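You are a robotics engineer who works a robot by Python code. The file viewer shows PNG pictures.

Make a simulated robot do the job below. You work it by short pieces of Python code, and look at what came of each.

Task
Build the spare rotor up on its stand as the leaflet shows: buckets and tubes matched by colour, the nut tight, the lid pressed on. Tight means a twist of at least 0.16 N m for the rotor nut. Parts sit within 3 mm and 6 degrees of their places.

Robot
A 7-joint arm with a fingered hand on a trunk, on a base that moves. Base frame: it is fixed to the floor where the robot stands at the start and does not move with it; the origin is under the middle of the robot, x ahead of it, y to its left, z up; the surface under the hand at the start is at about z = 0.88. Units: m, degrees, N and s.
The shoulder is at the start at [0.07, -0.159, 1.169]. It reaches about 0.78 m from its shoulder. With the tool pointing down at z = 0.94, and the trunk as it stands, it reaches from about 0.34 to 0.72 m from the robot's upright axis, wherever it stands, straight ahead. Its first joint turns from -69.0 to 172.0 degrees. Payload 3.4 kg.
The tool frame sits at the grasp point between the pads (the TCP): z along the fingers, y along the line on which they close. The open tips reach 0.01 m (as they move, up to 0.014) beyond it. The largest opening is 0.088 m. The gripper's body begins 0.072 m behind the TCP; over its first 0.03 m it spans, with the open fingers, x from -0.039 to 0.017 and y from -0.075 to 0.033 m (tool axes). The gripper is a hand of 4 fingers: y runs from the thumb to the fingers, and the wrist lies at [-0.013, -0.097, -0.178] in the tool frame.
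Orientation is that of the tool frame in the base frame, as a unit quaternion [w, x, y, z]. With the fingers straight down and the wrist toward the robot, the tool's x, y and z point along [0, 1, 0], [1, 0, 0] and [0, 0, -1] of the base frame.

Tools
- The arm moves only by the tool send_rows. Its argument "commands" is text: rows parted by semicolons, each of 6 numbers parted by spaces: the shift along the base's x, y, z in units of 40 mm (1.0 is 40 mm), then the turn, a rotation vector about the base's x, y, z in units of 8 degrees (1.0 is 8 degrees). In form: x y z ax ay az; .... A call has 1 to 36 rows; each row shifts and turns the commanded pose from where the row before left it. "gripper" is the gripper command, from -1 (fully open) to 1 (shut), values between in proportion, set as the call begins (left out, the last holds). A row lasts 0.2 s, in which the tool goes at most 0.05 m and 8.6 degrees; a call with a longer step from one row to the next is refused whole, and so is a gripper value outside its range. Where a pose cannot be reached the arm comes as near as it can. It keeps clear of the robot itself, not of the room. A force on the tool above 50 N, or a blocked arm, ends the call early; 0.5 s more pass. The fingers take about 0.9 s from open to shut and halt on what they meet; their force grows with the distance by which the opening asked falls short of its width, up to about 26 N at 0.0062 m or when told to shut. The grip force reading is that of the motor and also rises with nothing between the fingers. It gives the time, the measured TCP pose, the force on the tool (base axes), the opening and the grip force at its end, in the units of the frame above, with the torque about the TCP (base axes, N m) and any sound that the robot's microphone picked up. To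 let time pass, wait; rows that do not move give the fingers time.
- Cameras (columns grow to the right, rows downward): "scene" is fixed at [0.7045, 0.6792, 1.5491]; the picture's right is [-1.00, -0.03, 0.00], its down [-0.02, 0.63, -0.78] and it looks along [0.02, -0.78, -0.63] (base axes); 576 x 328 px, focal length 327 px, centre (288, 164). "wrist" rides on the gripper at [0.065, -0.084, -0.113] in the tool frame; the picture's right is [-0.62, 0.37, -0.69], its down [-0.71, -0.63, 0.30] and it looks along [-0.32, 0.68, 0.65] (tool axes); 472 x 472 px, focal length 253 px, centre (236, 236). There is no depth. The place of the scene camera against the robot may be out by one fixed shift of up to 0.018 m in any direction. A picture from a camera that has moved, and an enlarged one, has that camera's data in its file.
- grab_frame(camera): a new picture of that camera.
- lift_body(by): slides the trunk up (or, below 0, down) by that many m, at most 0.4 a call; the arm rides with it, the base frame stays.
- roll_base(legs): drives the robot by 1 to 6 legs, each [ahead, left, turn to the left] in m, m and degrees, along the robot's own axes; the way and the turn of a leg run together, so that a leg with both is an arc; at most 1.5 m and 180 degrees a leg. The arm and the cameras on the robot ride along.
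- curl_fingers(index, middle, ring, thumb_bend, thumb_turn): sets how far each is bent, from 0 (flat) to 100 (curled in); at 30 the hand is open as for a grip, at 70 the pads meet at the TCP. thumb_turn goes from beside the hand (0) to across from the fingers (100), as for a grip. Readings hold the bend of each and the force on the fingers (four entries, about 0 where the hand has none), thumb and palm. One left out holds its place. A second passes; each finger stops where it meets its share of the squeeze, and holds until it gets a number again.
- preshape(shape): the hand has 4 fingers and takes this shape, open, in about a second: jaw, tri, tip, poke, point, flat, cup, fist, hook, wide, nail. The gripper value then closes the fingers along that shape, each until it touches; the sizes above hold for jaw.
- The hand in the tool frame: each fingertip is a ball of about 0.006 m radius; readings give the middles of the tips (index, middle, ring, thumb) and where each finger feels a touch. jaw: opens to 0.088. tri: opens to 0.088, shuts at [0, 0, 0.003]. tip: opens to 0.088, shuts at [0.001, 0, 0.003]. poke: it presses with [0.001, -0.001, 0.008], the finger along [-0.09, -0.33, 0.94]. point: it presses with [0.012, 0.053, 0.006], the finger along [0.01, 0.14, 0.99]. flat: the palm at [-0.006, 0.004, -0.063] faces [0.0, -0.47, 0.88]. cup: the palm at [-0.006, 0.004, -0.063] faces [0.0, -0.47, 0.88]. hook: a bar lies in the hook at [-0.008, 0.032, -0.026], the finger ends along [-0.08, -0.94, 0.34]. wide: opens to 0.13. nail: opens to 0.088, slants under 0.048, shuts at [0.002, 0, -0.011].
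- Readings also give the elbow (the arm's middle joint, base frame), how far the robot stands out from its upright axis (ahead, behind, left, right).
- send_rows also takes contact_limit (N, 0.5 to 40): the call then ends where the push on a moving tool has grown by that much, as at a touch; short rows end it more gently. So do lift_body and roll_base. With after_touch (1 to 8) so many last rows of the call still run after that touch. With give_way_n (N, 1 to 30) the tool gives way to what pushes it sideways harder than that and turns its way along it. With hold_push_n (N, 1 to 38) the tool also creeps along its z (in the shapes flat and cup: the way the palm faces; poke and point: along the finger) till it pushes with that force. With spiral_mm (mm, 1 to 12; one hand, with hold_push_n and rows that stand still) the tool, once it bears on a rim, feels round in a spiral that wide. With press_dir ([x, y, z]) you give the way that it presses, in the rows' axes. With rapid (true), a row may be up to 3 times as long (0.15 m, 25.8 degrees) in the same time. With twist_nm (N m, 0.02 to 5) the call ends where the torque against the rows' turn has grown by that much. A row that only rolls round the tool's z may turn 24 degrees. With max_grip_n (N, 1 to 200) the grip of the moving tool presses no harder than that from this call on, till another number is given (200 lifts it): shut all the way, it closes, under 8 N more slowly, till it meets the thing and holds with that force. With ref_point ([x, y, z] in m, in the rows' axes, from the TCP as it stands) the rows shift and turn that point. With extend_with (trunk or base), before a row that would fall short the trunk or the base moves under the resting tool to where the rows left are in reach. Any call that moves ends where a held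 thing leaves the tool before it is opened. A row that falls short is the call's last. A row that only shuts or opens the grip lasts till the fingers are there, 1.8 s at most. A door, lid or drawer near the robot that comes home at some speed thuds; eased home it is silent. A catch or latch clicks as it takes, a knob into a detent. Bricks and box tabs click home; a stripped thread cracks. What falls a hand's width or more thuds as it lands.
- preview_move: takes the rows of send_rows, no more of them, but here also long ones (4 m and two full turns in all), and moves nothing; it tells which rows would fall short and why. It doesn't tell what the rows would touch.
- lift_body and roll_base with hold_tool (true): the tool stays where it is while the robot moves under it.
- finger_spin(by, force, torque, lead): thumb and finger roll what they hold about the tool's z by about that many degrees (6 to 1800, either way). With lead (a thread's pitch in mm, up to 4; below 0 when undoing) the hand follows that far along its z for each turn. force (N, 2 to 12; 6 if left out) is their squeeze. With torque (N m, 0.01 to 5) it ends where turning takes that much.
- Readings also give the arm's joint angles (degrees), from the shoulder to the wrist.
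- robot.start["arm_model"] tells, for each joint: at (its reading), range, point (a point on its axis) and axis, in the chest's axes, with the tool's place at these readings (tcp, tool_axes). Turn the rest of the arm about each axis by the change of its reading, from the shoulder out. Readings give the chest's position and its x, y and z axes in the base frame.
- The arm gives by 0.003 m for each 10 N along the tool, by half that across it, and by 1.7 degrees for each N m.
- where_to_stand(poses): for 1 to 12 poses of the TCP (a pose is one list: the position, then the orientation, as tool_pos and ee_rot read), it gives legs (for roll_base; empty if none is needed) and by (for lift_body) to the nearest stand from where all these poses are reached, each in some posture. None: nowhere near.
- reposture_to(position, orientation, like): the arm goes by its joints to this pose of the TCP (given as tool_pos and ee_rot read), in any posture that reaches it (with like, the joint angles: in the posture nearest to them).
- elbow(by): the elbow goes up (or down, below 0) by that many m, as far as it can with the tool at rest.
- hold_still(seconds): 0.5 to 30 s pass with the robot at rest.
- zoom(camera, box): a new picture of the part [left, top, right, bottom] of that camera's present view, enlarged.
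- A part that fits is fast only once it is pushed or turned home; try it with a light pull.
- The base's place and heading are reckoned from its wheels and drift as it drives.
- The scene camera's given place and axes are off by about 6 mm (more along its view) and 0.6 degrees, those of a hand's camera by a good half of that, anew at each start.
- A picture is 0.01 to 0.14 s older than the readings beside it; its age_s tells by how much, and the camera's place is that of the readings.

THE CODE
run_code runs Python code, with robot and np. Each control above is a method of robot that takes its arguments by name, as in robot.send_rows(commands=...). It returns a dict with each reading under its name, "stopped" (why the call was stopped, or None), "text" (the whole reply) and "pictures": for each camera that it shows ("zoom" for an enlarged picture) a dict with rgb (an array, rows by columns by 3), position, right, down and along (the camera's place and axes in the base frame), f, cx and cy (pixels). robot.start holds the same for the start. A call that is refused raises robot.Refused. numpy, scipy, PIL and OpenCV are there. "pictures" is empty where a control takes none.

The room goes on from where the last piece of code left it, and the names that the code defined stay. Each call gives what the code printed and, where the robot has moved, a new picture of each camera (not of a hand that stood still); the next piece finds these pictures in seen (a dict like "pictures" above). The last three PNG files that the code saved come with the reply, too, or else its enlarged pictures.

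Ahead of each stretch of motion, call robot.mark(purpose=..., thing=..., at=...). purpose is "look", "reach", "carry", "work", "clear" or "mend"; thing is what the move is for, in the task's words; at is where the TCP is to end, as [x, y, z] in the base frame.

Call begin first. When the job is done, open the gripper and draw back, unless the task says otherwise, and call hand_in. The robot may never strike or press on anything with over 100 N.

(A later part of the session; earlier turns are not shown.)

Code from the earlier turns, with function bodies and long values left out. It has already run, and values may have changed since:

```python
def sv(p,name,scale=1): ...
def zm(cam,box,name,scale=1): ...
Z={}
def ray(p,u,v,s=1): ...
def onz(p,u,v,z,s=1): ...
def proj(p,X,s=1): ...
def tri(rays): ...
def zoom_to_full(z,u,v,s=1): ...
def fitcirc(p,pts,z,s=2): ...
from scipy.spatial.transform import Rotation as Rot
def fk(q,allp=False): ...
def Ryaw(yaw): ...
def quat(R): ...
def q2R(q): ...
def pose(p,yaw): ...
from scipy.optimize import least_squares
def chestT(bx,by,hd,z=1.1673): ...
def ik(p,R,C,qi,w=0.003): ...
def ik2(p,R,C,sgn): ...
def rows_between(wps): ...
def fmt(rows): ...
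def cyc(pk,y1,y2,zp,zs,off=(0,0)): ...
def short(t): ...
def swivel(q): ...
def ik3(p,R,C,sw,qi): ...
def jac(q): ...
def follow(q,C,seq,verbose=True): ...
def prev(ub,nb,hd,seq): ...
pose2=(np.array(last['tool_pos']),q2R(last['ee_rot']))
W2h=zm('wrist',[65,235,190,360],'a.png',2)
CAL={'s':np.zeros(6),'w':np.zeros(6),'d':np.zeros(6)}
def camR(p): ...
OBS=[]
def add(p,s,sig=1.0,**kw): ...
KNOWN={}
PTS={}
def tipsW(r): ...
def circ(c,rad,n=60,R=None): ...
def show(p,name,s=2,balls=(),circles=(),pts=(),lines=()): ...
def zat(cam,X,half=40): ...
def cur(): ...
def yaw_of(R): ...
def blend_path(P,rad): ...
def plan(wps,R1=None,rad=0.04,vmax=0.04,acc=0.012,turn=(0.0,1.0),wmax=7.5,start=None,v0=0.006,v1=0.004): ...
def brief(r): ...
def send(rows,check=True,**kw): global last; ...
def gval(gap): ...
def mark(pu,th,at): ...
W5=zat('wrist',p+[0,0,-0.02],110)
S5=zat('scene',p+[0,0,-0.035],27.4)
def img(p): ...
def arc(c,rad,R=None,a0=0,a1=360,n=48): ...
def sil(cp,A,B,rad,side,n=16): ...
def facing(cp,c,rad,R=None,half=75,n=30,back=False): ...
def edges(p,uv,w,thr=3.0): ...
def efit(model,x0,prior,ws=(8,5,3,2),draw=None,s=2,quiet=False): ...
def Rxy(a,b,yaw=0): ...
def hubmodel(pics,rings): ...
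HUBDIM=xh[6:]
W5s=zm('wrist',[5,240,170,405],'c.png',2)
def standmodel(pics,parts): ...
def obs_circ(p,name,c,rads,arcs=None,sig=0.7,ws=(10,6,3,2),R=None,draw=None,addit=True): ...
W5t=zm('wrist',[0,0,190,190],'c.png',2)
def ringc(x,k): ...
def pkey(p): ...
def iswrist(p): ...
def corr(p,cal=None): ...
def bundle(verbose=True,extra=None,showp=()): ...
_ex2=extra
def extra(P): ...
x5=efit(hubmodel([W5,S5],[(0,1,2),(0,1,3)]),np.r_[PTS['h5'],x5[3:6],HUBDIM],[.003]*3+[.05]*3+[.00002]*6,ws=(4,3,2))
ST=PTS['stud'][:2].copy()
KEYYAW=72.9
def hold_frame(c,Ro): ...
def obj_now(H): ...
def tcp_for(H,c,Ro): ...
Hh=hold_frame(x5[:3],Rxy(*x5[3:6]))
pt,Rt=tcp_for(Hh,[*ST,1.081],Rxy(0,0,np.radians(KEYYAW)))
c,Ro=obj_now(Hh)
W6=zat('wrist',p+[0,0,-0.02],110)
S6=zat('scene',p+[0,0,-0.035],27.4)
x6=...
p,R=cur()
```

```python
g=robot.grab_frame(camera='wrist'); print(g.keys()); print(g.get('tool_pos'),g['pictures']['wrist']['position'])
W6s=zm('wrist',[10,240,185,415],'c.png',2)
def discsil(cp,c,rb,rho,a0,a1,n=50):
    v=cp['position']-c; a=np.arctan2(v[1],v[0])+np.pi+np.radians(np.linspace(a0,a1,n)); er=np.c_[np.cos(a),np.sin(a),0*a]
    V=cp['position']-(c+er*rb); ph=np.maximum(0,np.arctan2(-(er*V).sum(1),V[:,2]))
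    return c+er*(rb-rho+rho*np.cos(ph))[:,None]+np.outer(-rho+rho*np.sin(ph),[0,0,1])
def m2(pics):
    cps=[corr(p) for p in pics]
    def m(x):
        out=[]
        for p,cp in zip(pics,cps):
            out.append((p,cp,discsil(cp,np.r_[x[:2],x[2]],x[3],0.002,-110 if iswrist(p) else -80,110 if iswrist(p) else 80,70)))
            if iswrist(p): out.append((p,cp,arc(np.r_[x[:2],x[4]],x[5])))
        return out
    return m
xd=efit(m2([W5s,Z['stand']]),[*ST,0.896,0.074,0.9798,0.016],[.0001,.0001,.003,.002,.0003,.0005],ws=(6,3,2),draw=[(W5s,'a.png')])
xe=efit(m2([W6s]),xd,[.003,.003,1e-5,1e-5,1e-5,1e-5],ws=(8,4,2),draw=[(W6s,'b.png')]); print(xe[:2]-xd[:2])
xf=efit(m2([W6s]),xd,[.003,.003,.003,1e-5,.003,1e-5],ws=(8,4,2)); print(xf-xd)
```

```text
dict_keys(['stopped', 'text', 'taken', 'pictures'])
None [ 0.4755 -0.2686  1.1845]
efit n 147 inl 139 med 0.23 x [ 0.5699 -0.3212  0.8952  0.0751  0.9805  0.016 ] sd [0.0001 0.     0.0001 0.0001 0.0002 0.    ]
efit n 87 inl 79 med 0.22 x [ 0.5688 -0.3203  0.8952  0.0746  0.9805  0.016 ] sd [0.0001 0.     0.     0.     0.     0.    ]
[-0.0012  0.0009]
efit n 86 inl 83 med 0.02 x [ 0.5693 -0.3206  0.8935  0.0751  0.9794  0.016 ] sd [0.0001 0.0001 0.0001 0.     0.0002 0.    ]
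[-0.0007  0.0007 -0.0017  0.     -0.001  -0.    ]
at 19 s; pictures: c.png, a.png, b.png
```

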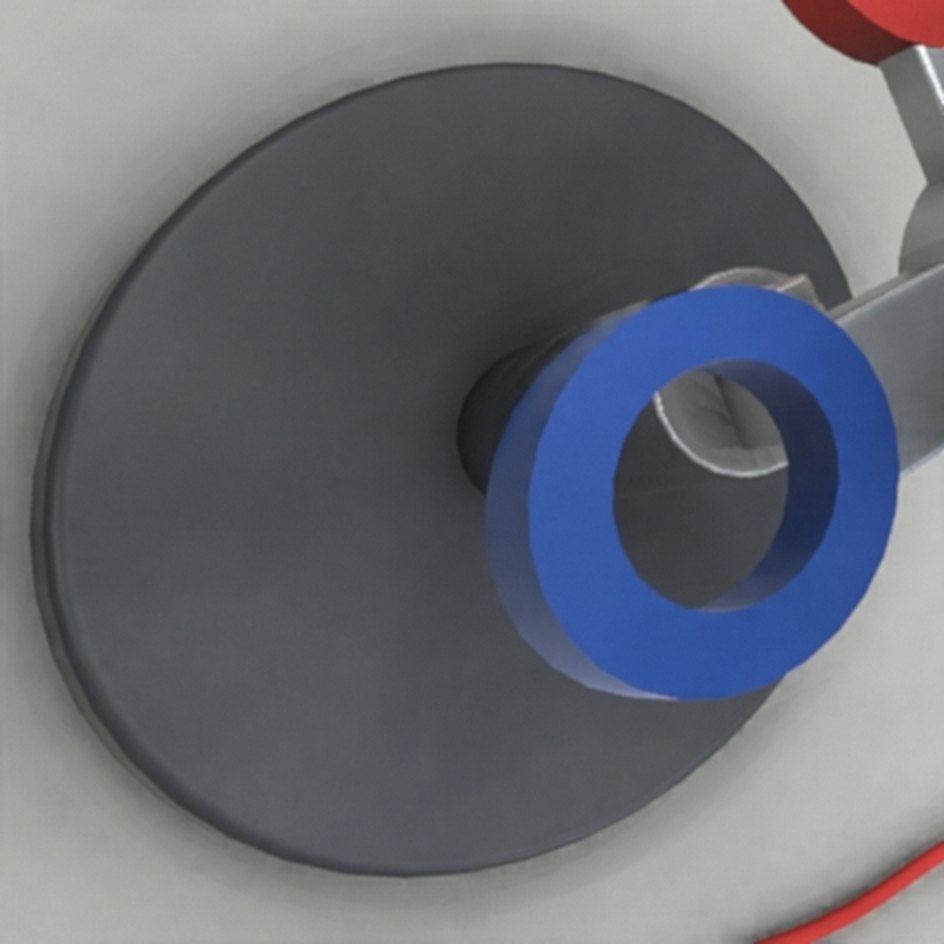

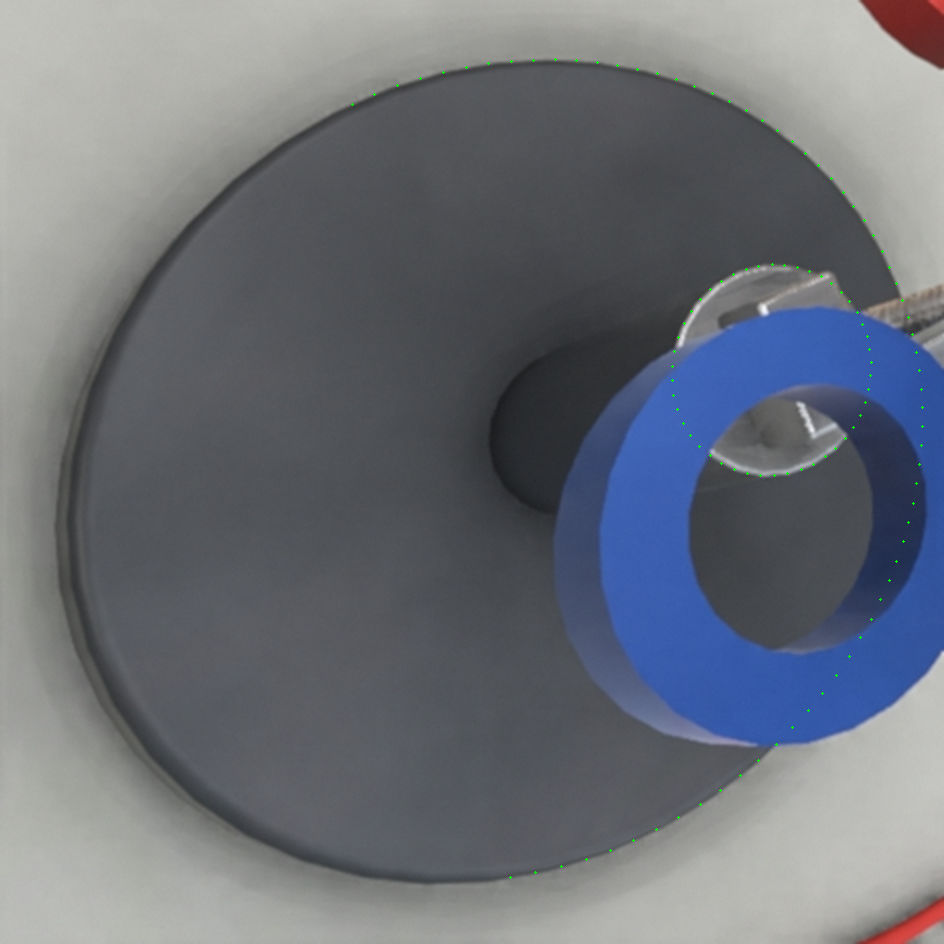

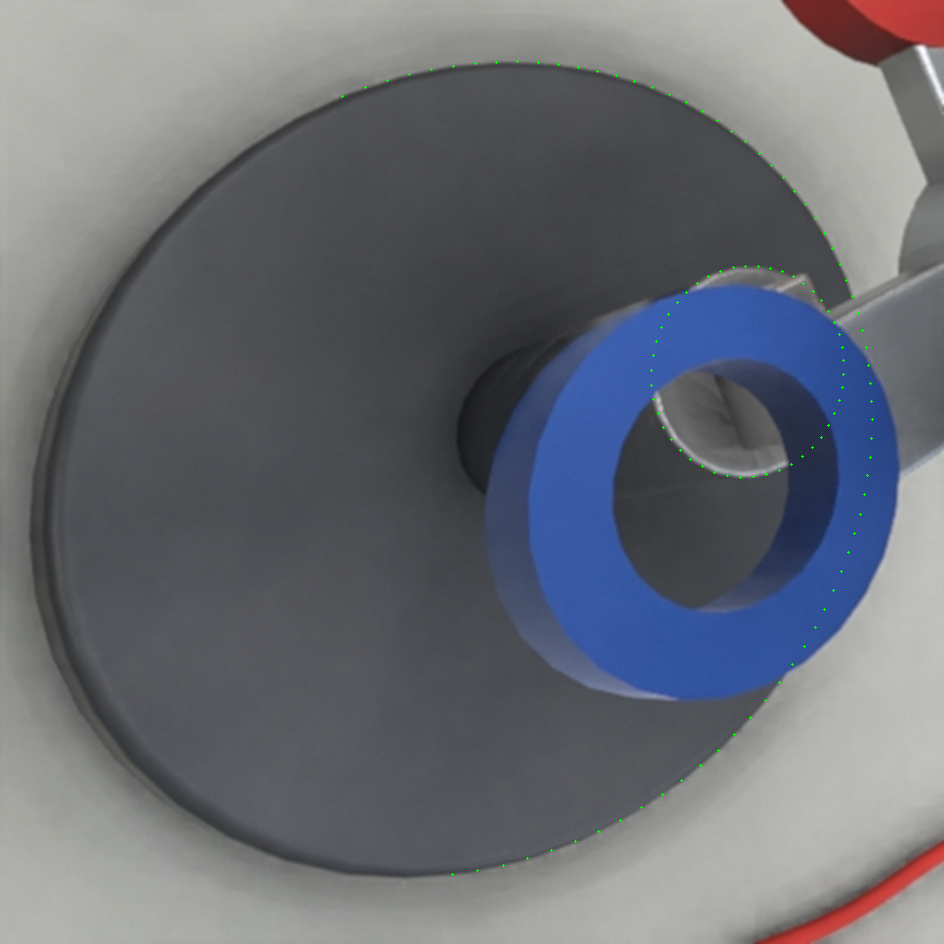

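```python
def down(dz,step=0.005,lat=(0,0),nlat=1):
    n=int(np.ceil(abs(dz)/step)); rows=np.zeros((n,6)); rows[:,2]=-dz/n/0.04
    rows[:nlat,0]=lat[0]/0.04/nlat; rows[:nlat,1]=lat[1]/0.04/nlat
    return rows
send(down(0.074,lat=(-0.0003,-0.0006)),contact_limit=6)
c,Ro=obj_now(Hh); print('hub top',c)
S7=zat('scene',np.r_[ST,1.01],27.4); sv(S7,'b.png',2)
```

```text
t 22.8 pos [ 0.5707 -0.3197  1.0048] yaw 10.1 zax [ 0.0164 -0.0085] F [0.3, -1.9, 3.7] T [0.0, 0.03, -0.01] gap 0.0258 ff [9.6, 11.4, 0.0, 0.0, 18.9, 0.1] q [142.5, 111.1, 66.7, 70.5, -84.9, -86.6, -54.4] stop: None
    touch: [[0.0062, 0.0154, 0.0028], [-0.0061, 0.0173, 0.0024], -, [-0.0005, -0.0201, 0.0029]] | joints allow a turn about the tool's z of: [210.0, -50.0]
hub top [ 0.5703 -0.3227  1.011 ]
at 23 s; pictures: scene, wrist, b.png
```

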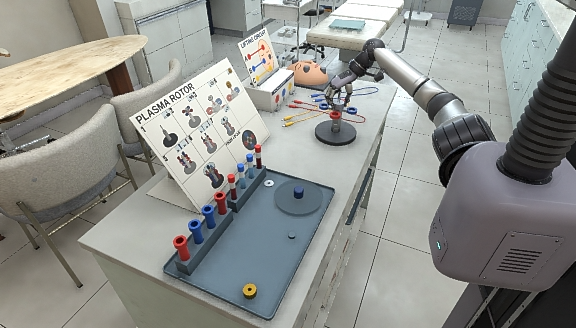

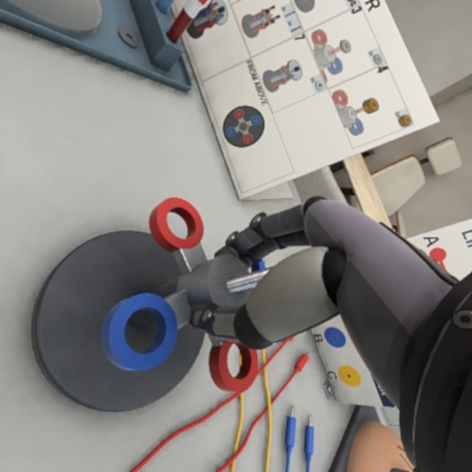

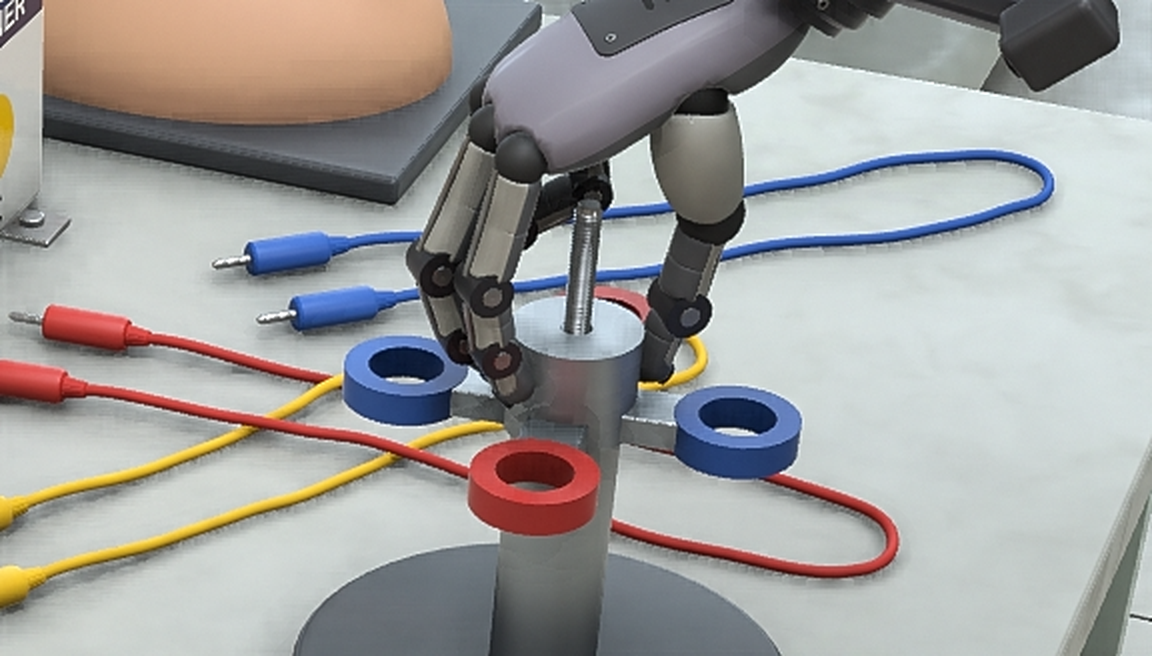

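```python
x7=efit(hubmodel([S7],[(0,1,3)]),np.r_[ST,1.010,0,0,np.radians(KEYYAW),HUBDIM],[.001,.0003,.003]+[.05]*3+[.00002]*6,ws=(8,5,3,2)); print(x7[:3],np.degrees(x7[3:6]))
mark('work','rotor hub',[*ST,1.003])
send(np.vstack([down(0.003,step=0.0015)]),contact_limit=10,check=False)
S7=zat('scene',np.r_[ST,1.01],27.4)
x7=efit(hubmodel([S7],[(0,1,3)]),np.r_[ST,1.010,0,0,np.radians(KEYYAW),HUBDIM],[.001,.0003,.003]+[.05]*3+[.00002]*6,ws=(8,5,3,2)); print(x7[:3],np.degrees(x7[3:6]))
```

```text
efit n 358 inl 335 med 0.04 x [ 0.5699 -0.3228  1.0095  0.0023 -0.0002  1.2824  0.0481  0.0201  0.018   0.0108  0.0191  0.0044] sd [0.0001 0.0009 0.0005 0.0011 0.0009 0.0013 0.     0.     0.     0.     0.     0.    ]
[ 0.5699 -0.3228  1.0095] [ 0.1332 -0.0094 73.4771]
t 23.5 pos [ 0.5707 -0.3196  1.0043] yaw 10.1 zax [ 0.0166 -0.0113] F [-0.5, -1.8, 8.7] T [-0.01, 0.02, 0.03] gap 0.0259 ff [10.1, 10.9, 0.1, 0.0, 19.3, 0.0] q [142.5, 111.1, 66.5, 70.4, -84.7, -86.3, -54.6] stop: None
    touch: [[0.0062, 0.0157, 0.0053], [-0.0074, 0.017, 0.0024], -, [0.0004, -0.0204, 0.0029]] | joints allow a turn about the tool's z of: [210.0, -40.0]
efit n 357 inl 334 med 0.04 x [ 0.5699 -0.3227  1.0095  0.0025  0.      1.2822  0.0481  0.0201  0.018   0.0108  0.0191  0.0044] sd [0.0001 0.0009 0.0005 0.001  0.0009 0.0013 0.     0.     0.     0.     0.     0.    ]
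[ 0.5699 -0.3227  1.0095] [ 0.1432  0.0005 73.4652]
at 23 s; pictures: scene, wrist, 157_zoom.png
```

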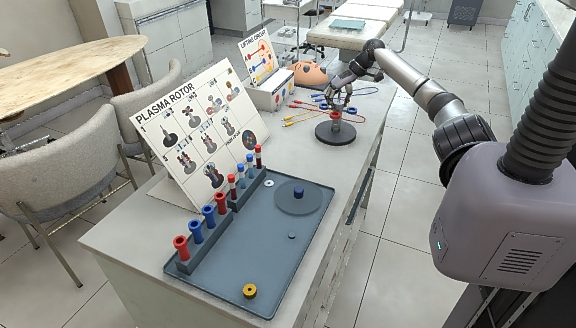

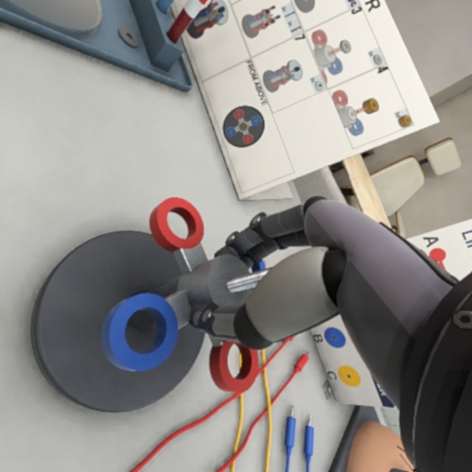

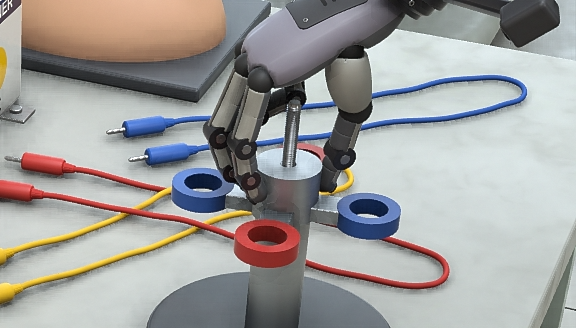

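```python
U3=np.array([0.3837,0.9235,0]); N3=np.array([0.9235,-0.3837,0])
wa=PTS['washer'].copy()
def Rlean(yaw,tilt): return Ryaw(yaw)@Rot.from_rotvec([0,-np.radians(tilt),0]).as_matrix()
Rw=Rlean(67.4,12); print(Rw[:,2]@N3, Rw[:,0]@N3)
p,R=cur()
mark('clear','rotor hub',[p[0],p[1],1.08])
hov=np.r_[wa[:2],0.99]-N3*0.025
rows=plan([[p[0],p[1],1.10],[0.70,-0.14,1.08],hov],Rw,rad=[(0.03,0.05),0.06],turn=(1.07,1.0)); print(len(rows))
print(robot.preview_move(commands=fmt(np.vstack([np.zeros((2,6)),rows])))['text'])
```

```text
0.20791974756385526 -0.978185504744073
14
every row is in reach
fingertips at the last pose, as now bent (base frame): [[0.767, -0.013, 0.98], [0.78, -0.017, 0.982], [0.773, -0.038, 1.043], [0.757, -0.053, 0.982]]
at 23 s; pictures: scene, wrist
```

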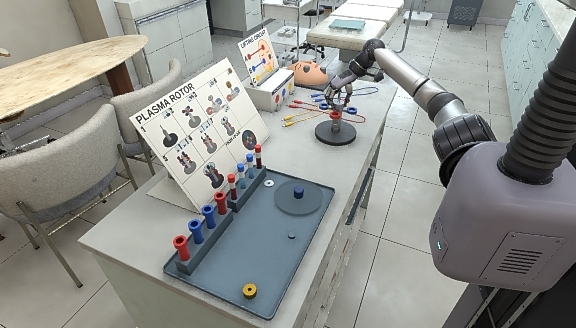

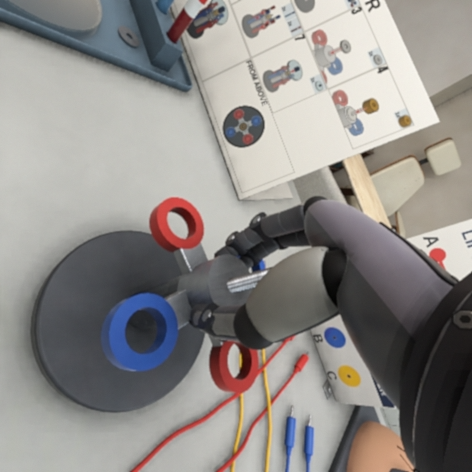

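```python
pre=np.array([[0,0,0.003/0.04,0,0,0],[0,0,0.002/0.04,0,0,0]])
send(np.vstack([pre,rows]),gripper=gval(0.058))
mark('reach','washer',np.r_[wa[:2],0.89])
last=robot.preshape(shape='nail'); brief(last); print(last['fingertips'],last['bend'])
p,R=cur()
S8=zat('scene',p+[0,0,0.0],50); show(S8,'a.png',2,balls=[(t,0.006) for t in tipsW(last)])
S8r=zat('scene',np.r_[ST,1.0],27.4); sv(S8r,'b.png',2)
W8=zat('wrist',wa,70); show(W8,'c.png',2,circles=[(wa,0.014),(wa,0.0044)])
```

```text
t 27.3 pos [ 0.7653 -0.0294  0.9897] yaw 67.2 zax [ 0.1872 -0.0784] F [-0.2, -0.6, -0.6] T [0.0, 0.01, 0.03] gap 0.0609 ff [0.0, 0.0, 0.0, 0.1, 0.0, 0.1] q [131.8, 78.4, 42.6, 99.3, -53.2, -56.1, -72.3] stop: None
    joints allow a turn about the tool's z of: [200.0, -130.0]
t 28.2 pos [ 0.7652 -0.0296  0.9898] yaw 67.0 zax [ 0.187  -0.0786] F [-0.7, -0.3, -0.1] T [-0.02, 0.03, -0.01] gap 0.08 ff [0.0, 0.0, 0.0, 0.0, 0.0, 0.0] q [131.8, 78.5, 42.6, 99.3, -53.2, -56.1, -72.2] stop: None
[[0.0011, 0.0483, 0.0024], [-0.0086, -0.0029, -0.0345], [-0.0209, -0.0063, -0.0473], [-0.0001, -0.0505, 0.0014]] [31.0, 90.0, 95.0, 36.0, 98.0]
at 30 s; pictures: scene, wrist, a.png, b.png, c.png
```

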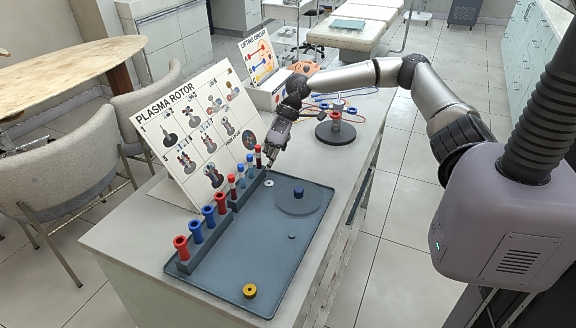

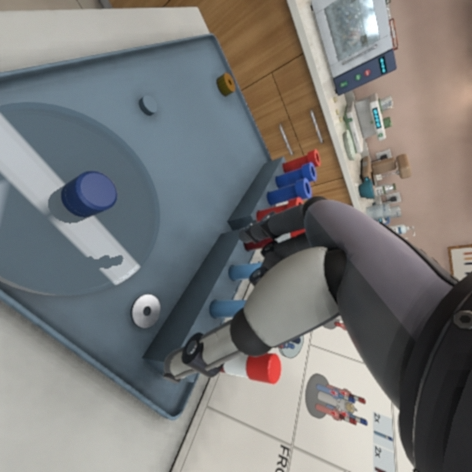

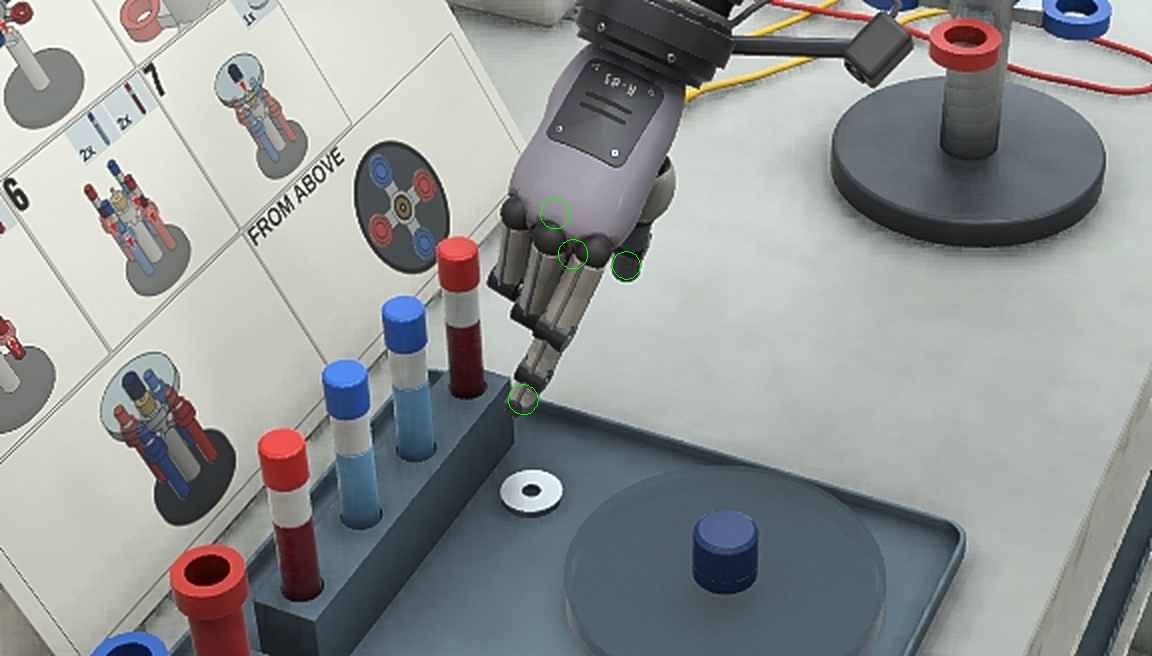

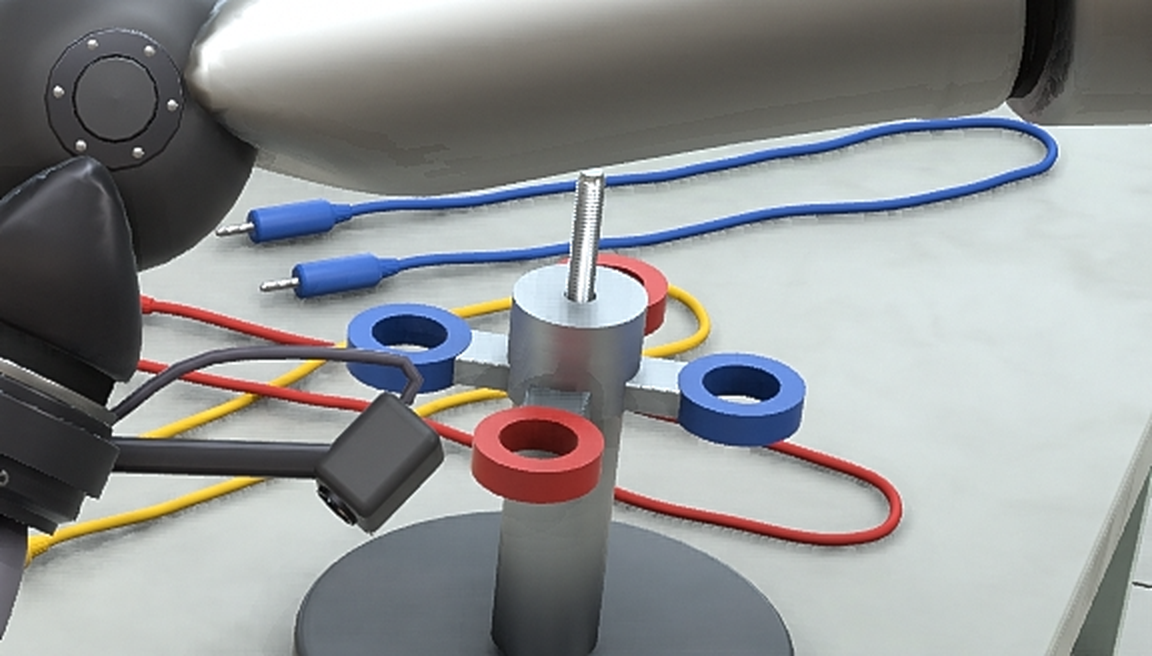

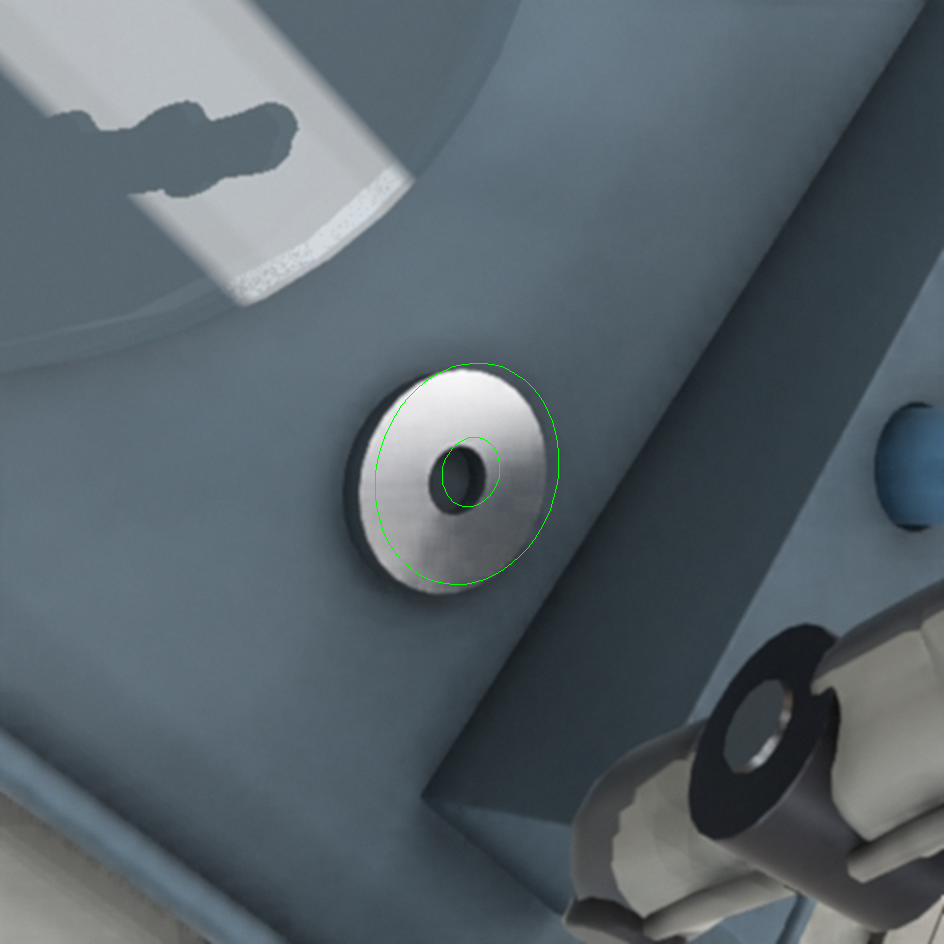

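```python
obs_circ(W8,'washer',wa,[0.0044,0.014]); add(W8,2,sig=2,r2fbr=(423,795))
W8k=zm('wrist',[50,60,250,260],'c.png',2)
p,R=cur(); pose8=(p,R)
S8h=zat('scene',p+R@np.array([-0.01,0,-0.045]),27.4)
L=[]
for x in (-0.039,-0.03,-0.02,0,0.02):
    L.append([p+R@np.array([x,0.02,z]) for z in (-0.08,0.0)])
for z in (-0.08,-0.06,-0.04,-0.02,0):
    L.append([p+R@np.array([x,0.02,z]) for x in (-0.039,0.02)])
show(S8h,'a.png',2,lines=L,balls=[(t,0.006) for t in tipsW(last)])
W8f=zat('wrist',p+R@np.array([-0.01,0.015,-0.03]),60); show(W8f,'b.png',2,balls=[(t,0.006) for t in tipsW(last)])
```

```text
washer [0.001  0.0017 0.0027] 457.5720603532891 479.96450982077954
at 34 s; pictures: c.png, a.png, b.png
```

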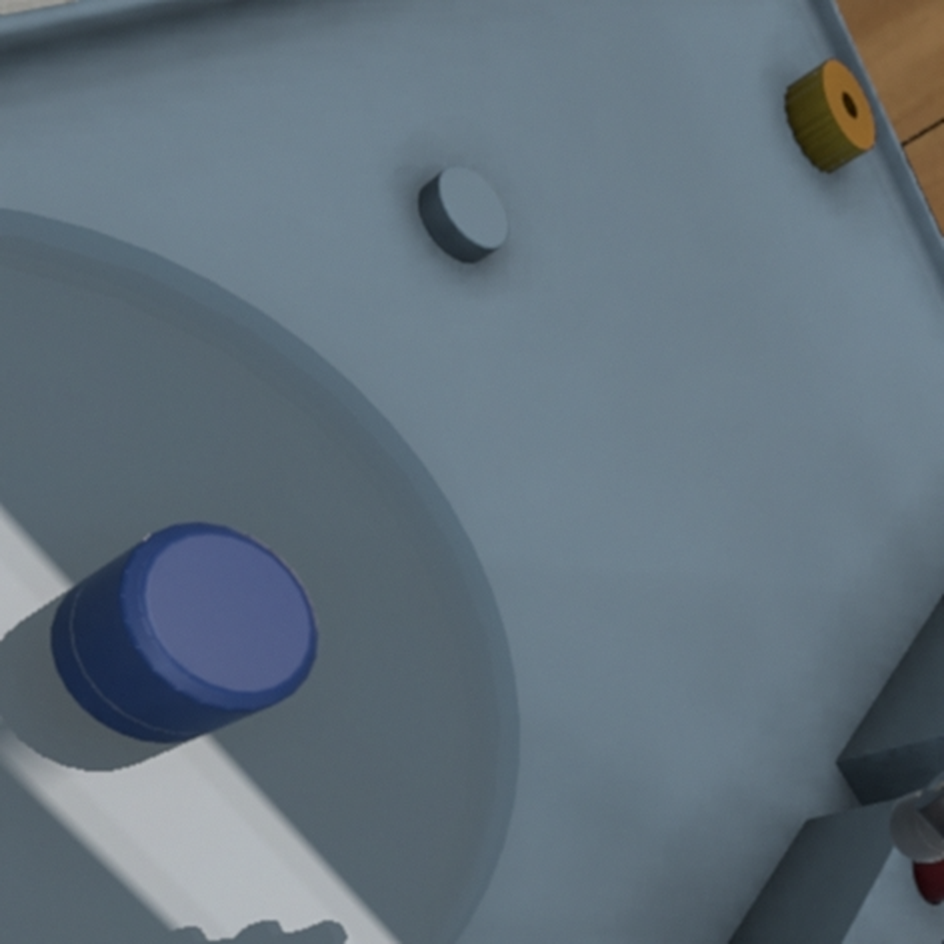

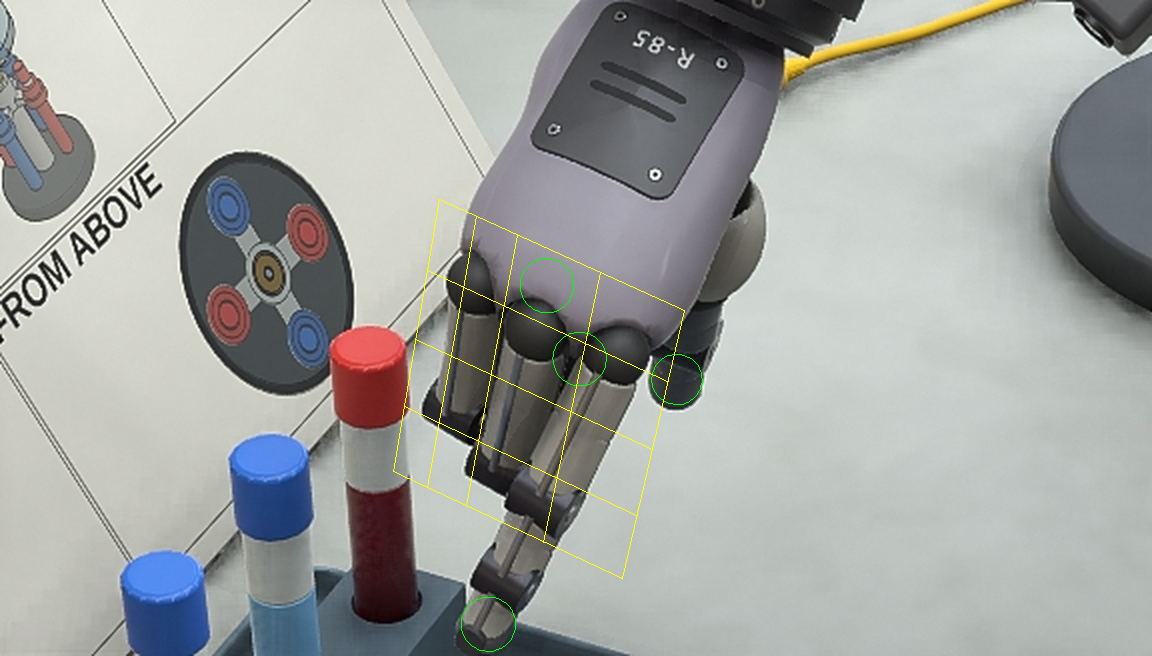

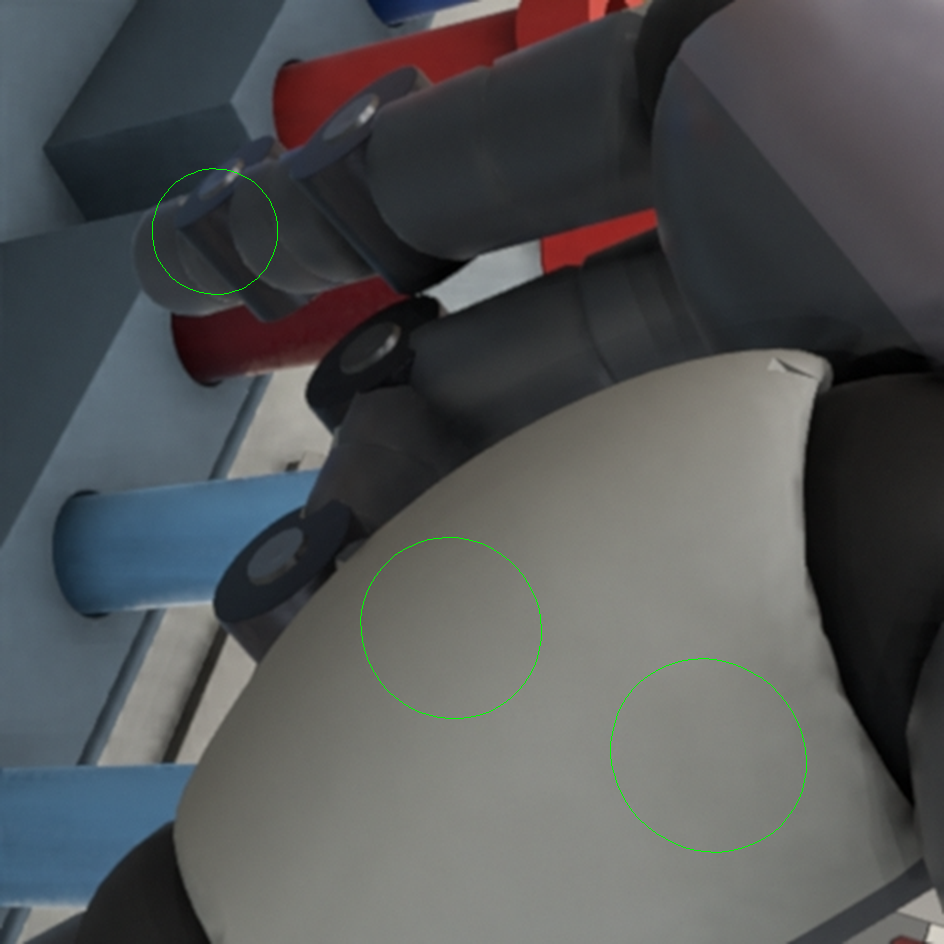

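```python
add(W8k,2,sig=2,knob=(227,609),peg=(474,208),nut=(850,104),r1fbr=(836,763),r2fbl=(807,820))
add(Z['nut'],2,nut=(569,314))
bundle(extra=extra,showp=['washer','knob','nut','t4','t3','r2fbr','r2fbl','r2ftr'])
wa=PTS['washer'].copy(); FL=0.883
def caps(a,b,r,n=5): return [(np.array(a)+(np.array(b)-np.array(a))*t,r) for t in np.linspace(0,1,n)]
def handspheres(op=0.038,zt=-0.003):
    h=op/2+0.006
    S=caps((-0.029,0.018,-0.064),(-0.026,0.027,-0.034),0.008)+caps((-0.026,0.027,-0.034),(-0.023,0.005,-0.035),0.0075)+caps((-0.023,0.005,-0.035),(-0.021,-0.006,-0.047),0.0065)
    S+=caps((-0.011,0.022,-0.062),(-0.011,0.028,-0.028),0.008)+caps((-0.011,0.028,-0.028),(-0.009,0.007,-0.024),0.0075)
    S+=caps((0.007,0.022,-0.062),(0.003,0.042,-0.03),0.008)+caps((0.003,0.042,-0.03),(0.001,h+0.008,-0.012),0.0075)+caps((0.001,h+0.008,-0.012),(0.001,h,zt),0.0065)
    S+=caps((0,-h,zt),(0,-h-0.012,-0.015),0.008)+caps((0,-h-0.012,-0.015),(0.002,-0.042,-0.045),0.009)+caps((0.002,-0.042,-0.045),(0.003,-0.03,-0.075),0.014)
    for x in (-0.026,-0.011,0.004): S+=caps((x,0.012,-0.07),(x,-0.045,-0.10),0.013,8)
    ax=np.array([0,0.6,0.8]); e2=np.array([0,0.8,-0.6])
    for d in (0.03,0.05,0.07):
        for a in np.linspace(0,6.28,16): S.append((np.array([-0.013,-0.097,-0.178])+ax*d+0.030*(np.cos(a)*np.array([1,0,0])+np.sin(a)*e2),0.008))
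    S.append((np.array([0.07,-0.094,-0.123]),0.022))
    return np.array([s[0] for s in S]),np.array([s[1] for s in S])
def d_box(P,o,e1,e2,l1,l2,ztop):
    a=(P-o)@e1;b=(P-o)@e2
    return np.sqrt(np.maximum(0,np.maximum(-a,a-l1))**2+np.maximum(0,np.maximum(-b,b-l2))**2+np.maximum(0,P[:,2]-ztop)**2)
def d_cyl(P,c,r,ztop): return np.sqrt(np.maximum(0,np.linalg.norm(P[:,:2]-c[:2],axis=1)-r)**2+np.maximum(0,P[:,2]-ztop)**2)
tdir=(PTS['t3']-PTS['t4']); TUB=[PTS['t4']+k*tdir for k in (3,2,1,0)]
HP,HR=handspheres()
for yaw in (67,75,82,90,97):
    s=''
    for tilt in (0,6,12,18,24):
        R=Rlean(yaw,tilt); P=np.r_[wa[:2],FL+0.007]+(HP-np.array([0.001,0,-0.003]))@R.T
        dr=d_box(P,PTS['r2fbr'],U3,N3,0.172,0.03,0.922)-HR; dt=np.min([d_cyl(P,t,0.0088,0.999) for t in TUB],axis=0)-HR
        s+='  t%d rack %.0f(%d) tube %.0f(%d)'%(tilt,dr.min()*1e3,dr.argmin(),dt.min()*1e3,dt.argmin())
    print(yaw,s)
print((PTS['r2fbr']-wa)@N3,(PTS['r2fbr']-wa)@U3,(PTS['t4']-wa)@N3)
```

```text
cost 24.416185315656726 n 313
s [-0.0015  0.0067  0.0064  0.0024 -0.0055 -0.0022] w [ 0.0007 -0.0005 -0.0025  0.0058  0.0033  0.0038] d [-0.0013 -0.0003  0.0009 -0.0012 -0.0003  0.0063]
[ 0.283  -0.4241  1.2066] [ 0.      0.0002  0.0001  0.0004 -0.0003  0.0005]
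[0.3925 0.0398 1.2118] [-0.     -0.0002  0.0001 -0.0006  0.     -0.0003]
[ 0.4742 -0.277   1.2022] [-0.0001 -0.0002 -0.0003 -0.0001  0.0003 -0.0005]
[ 0.6526 -0.0755  1.0851] [ 0.0002  0.0001  0.0002  0.0003 -0.0006  0.0001]
[0.7265 0.3042 1.2122] [ 0.      0.     -0.0002  0.0008  0.0001 -0.0001]
[0.76   0.2685 1.0455] [ 0.0001  0.0003  0.0002  0.     -0.0003  0.0003]
big [('k1', array([ 2.7, -1.1]))]
washer [ 0.7887 -0.043   0.8857] [0.0006 0.0006 0.0009]
knob [0.6999 0.0165 0.9193] [0.0006 0.0006 0.0008]
nut [0.8015 0.3064 0.8976] [0.0005 0.001  0.0015]
t4 [ 0.8183 -0.0722  0.9986] [0.0007 0.0007 0.0009]
t3 [ 0.8368 -0.0288  0.9988] [0.0007 0.0007 0.0009]
r2fbr [ 0.8    -0.08    0.8826] [0.0007 0.0007 0.0009]
r2fbl [0.865  0.0768 0.8825] [0.0006 0.0006 0.0009]
r2ftr [ 0.7994 -0.0801  0.9213] [0.0008 0.0008 0.0009]
67   t0 rack -8(4) tube -10(58)  t6 rack -6(4) tube -1(58)  t12 rack -2(4) tube 3(4)  t18 rack 2(4) tube 6(4)  t24 rack 6(4) tube 10(4)
75   t0 rack -7(4) tube -13(59)  t6 rack -3(4) tube -4(59)  t12 rack 1(4) tube 5(59)  t18 rack 6(4) tube 10(4)  t24 rack 10(4) tube 14(4)
82   t0 rack -5(9) tube -13(59)  t6 rack -1(9) tube -6(59)  t12 rack 3(9) tube 3(59)  t18 rack 7(9) tube 12(59)  t24 rack 9(40) tube 16(40)
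90   t0 rack -3(9) tube -13(60)  t6 rack 0(9) tube -10(60)  t12 rack 4(45) tube -0(60)  t18 rack 5(45) tube 9(59)  t24 rack 6(42) tube 12(40)
97   t0 rack -3(45) tube -13(60)  t6 rack -2(45) tube -13(60)  t12 rack -1(45) tube -4(60)  t18 rack 1(45) tube 6(60)  t24 rack 2(45) tube 9(40)
0.02462855469174199 -0.02979892105041749 0.03852901013149253
at 34 s; pictures: none, as the robot has not moved
```

```python
Rw=Rlean(80,16)
tgt=np.r_[wa[:2],FL+0.007]-Rw@np.array([0.001,0,-0.003])
print(tgt)
mark('reach','washer',tgt)
p,R=cur()
rows=plan([tgt+np.array([0,0,0.055])-N3*0.012,tgt+np.array([0,0,0.018])-N3*0.002],Rw,vmax=0.02,turn=(0,0.6))
send(rows,gripper=0.12); print(last['fingertips'],last['bend'])
p,R=cur(); tp=tipsW(last); print(tp, (tp[0]+tp[3])/2-wa)
S9=zat('scene',p+[0,0,0.02],30); show(S9,'a.png',2,balls=[(t,0.006) for t in tp],circles=[(wa,0.014)])
W9=zat('wrist',p+[0,0,-0.01],70); show(W9,'b.png',2,balls=[(t,0.006) for t in tp],circles=[(wa,0.014),(wa,0.0044)])
```

```text
[ 0.7904 -0.0433  0.8874]
t 36.5 pos [ 0.7885 -0.0456  0.9056] yaw 80.0 zax [ 0.274  -0.0497] F [-0.1, -0.6, 1.0] T [0.0, -0.01, 0.01] gap 0.0398 ff [0.1, 0.1, 0.0, 0.1, 0.1, 0.0] q [112.1, 69.1, 44.6, 85.2, -36.0, -50.6, -105.7] stop: None
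    joints allow a turn about the tool's z of: [40.0, -110.0]
[[0.0011, 0.0255, -0.0099], [-0.0074, -0.0044, -0.0397], [-0.0209, -0.0063, -0.0473], [0.0011, -0.0265, -0.0105]] [61.0, 93.0, 95.0, 38.0, 100.0]
[[ 0.7892 -0.0198  0.9148]
 [ 0.7839 -0.0492  0.9458]
 [ 0.7942 -0.0529  0.9569]
 [ 0.78   -0.071   0.9154]] [-0.0041 -0.0024  0.0294]
at 36 s; pictures: scene, wrist, a.png, b.png
```

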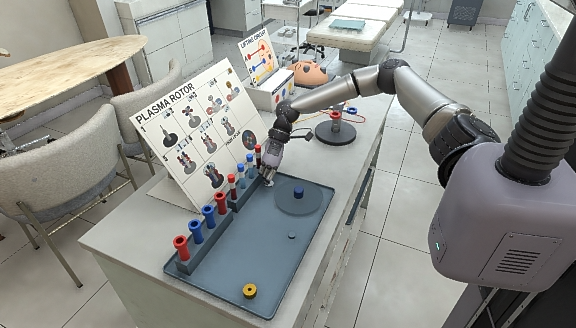

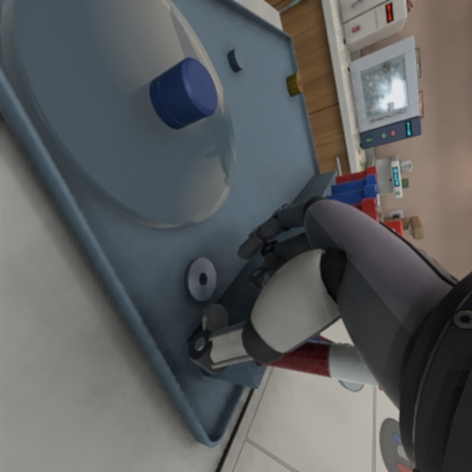

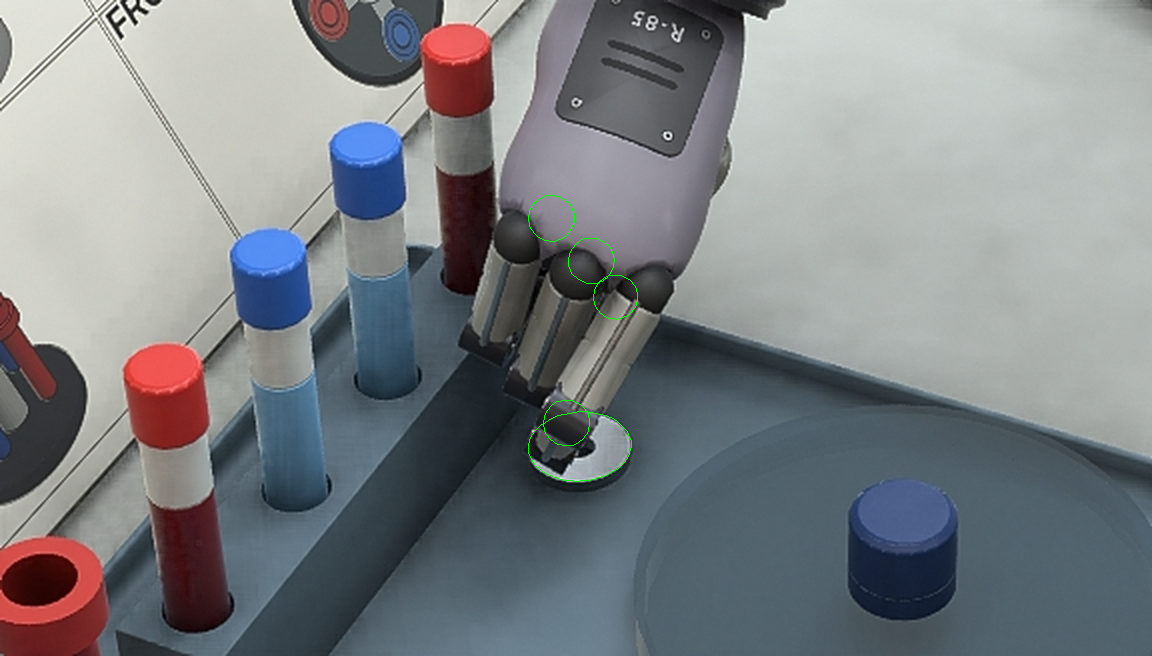

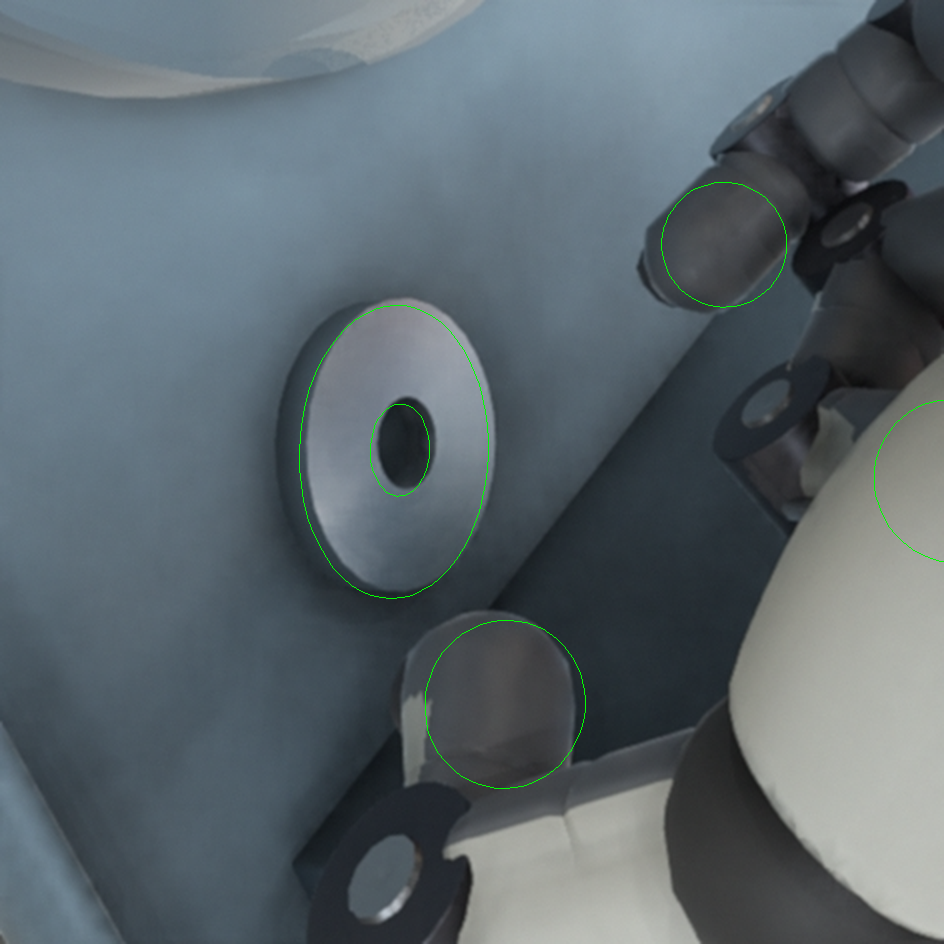

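```python
p,R=cur()
for y in (0.02,0.027,0.034):
    o,d=ray(corr(S9),459,341,2); t=(y-(o-p)@R[:,1])/(d@R[:,1]); X=o+t*d
    print(y,R.T@(X-p),'gap to rack face now',(PTS['r2fbr']-X)@N3,X[2])
u,v=obs_circ(W9,'washer',wa,[0.0044,0.014],addit=False)
X=onz(corr(W9),u,v,0.886); print(X, X-wa)
mid=(tp[0]+tp[3])/2; print('shift n,u',(wa-mid)@N3,(wa-mid)@U3,(X-mid)@N3,(X-mid)@U3)
```

```text
0.02 [-0.0328  0.02   -0.0194] gap to rack face now 0.0027335997790902066 0.9333594123006608
0.027 [-0.0322  0.027  -0.0261] gap to rack face now 0.006608356293979254 0.939622600175543
0.034 [-0.0316  0.034  -0.0328] gap to rack face now 0.010483112808868216 0.9458857880504252
washer [-0.0007 -0.0006 -0.0008] 407.415430384558 442.74813387598147
[ 0.7887 -0.0421  0.886 ] [0.0001 0.0009 0.0003]
shift n,u 0.002879263392698307 0.0037636277320204 0.0025837290907135516 0.0046120725041509285
at 36 s; pictures: none, as the robot has not moved
```

```python
for nm,(u,v) in dict(midPIP=(848,222),midDIP=(765,403),idxDIP=(763,105)).items():
  for x in (-0.006,-0.003,0.0,0.008):
    o,d=ray(corr(W9),u,v,2); t=(x-(o-p)@R[:,0])/(d@R[:,0]); print(nm,R.T@(o+t*d-p))
for x in (-0.004,):
    print('tri midPIP',R.T@(tri([ray(corr(W9),848,222,2),ray(corr(S9),553,395,2)])[0]-p))
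```

```text
midPIP [-0.006   0.0334 -0.0171]
midPIP [-0.003   0.0284 -0.0211]
midPIP [-0.      0.0235 -0.0251]
midPIP [ 0.008   0.0103 -0.0357]
midDIP [-0.006   0.0093 -0.0161]
midDIP [-0.003   0.0054 -0.0201]
midDIP [ 0.      0.0014 -0.0242]
midDIP [ 0.008  -0.0091 -0.0349]
idxDIP [-0.006   0.0655  0.0074]
idxDIP [-0.003   0.0592  0.0024]
idxDIP [-0.      0.0529 -0.0026]
idxDIP [ 0.008   0.0362 -0.0159]
tri midPIP [-0.004   0.0289 -0.0208]
at 36 s; pictures: none, as the robot has not moved
```

```python
lat=N3*0.0024+U3*0.0042
rows=np.vstack([down(0.012,step=0.006,lat=lat[:2],nlat=2),down(0.008,step=0.004),down(0.010,step=0.002)])
send(rows,contact_limit=3); print(last['fingertips'])
p,R=cur(); tp=tipsW(last); print(tp, (tp[0]+tp[3])/2-wa)
S9=zat('scene',p+[0,0,0.02],30); show(S9,'a.png',2,balls=[(t,0.006) for t in tp],circles=[(wa,0.014)])
W9=zat('wrist',p+[0,0,0.005],70); show(W9,'b.png',2,balls=[(t,0.006) for t in tp],circles=[(wa,0.014),(wa,0.0044)])
```

```text
t 38.8 pos [ 0.7933 -0.0416  0.8816] yaw 79.9 zax [ 0.2741 -0.048 ] F [-0.4, -0.6, 1.1] T [0.04, 0.0, -0.01] gap 0.0388 ff [1.4, 0.0, 0.1, 0.0, 0.0, 0.0] q [107.5, 67.0, 45.2, 83.3, -33.0, -47.9, -109.0] stop: stopped in row 9: the force on the tool changed by as much as was asked; the commanded pose now lies on the row's line, as far along as the tool got
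    touch: [[0.0047, 0.0235, -0.0034], -, -, -] | joints allow a turn about the tool's z of: [360.0, -110.0] | stopped in row 9: the force on the tool changed by as much as was asked; the commanded pose now lies on the row's line, as far along as the tool got
[[0.0009, 0.0253, -0.0119], [-0.0074, -0.0044, -0.0397], [-0.0209, -0.0063, -0.0473], [0.0003, -0.0266, -0.012]]
[[ 0.7936 -0.016   0.8928]
 [ 0.7886 -0.0453  0.9218]
 [ 0.799  -0.049   0.9328]
 [ 0.7851 -0.0672  0.893 ]] [0.0007 0.0015 0.0072]
at 39 s; pictures: scene, wrist, a.png, b.png
```

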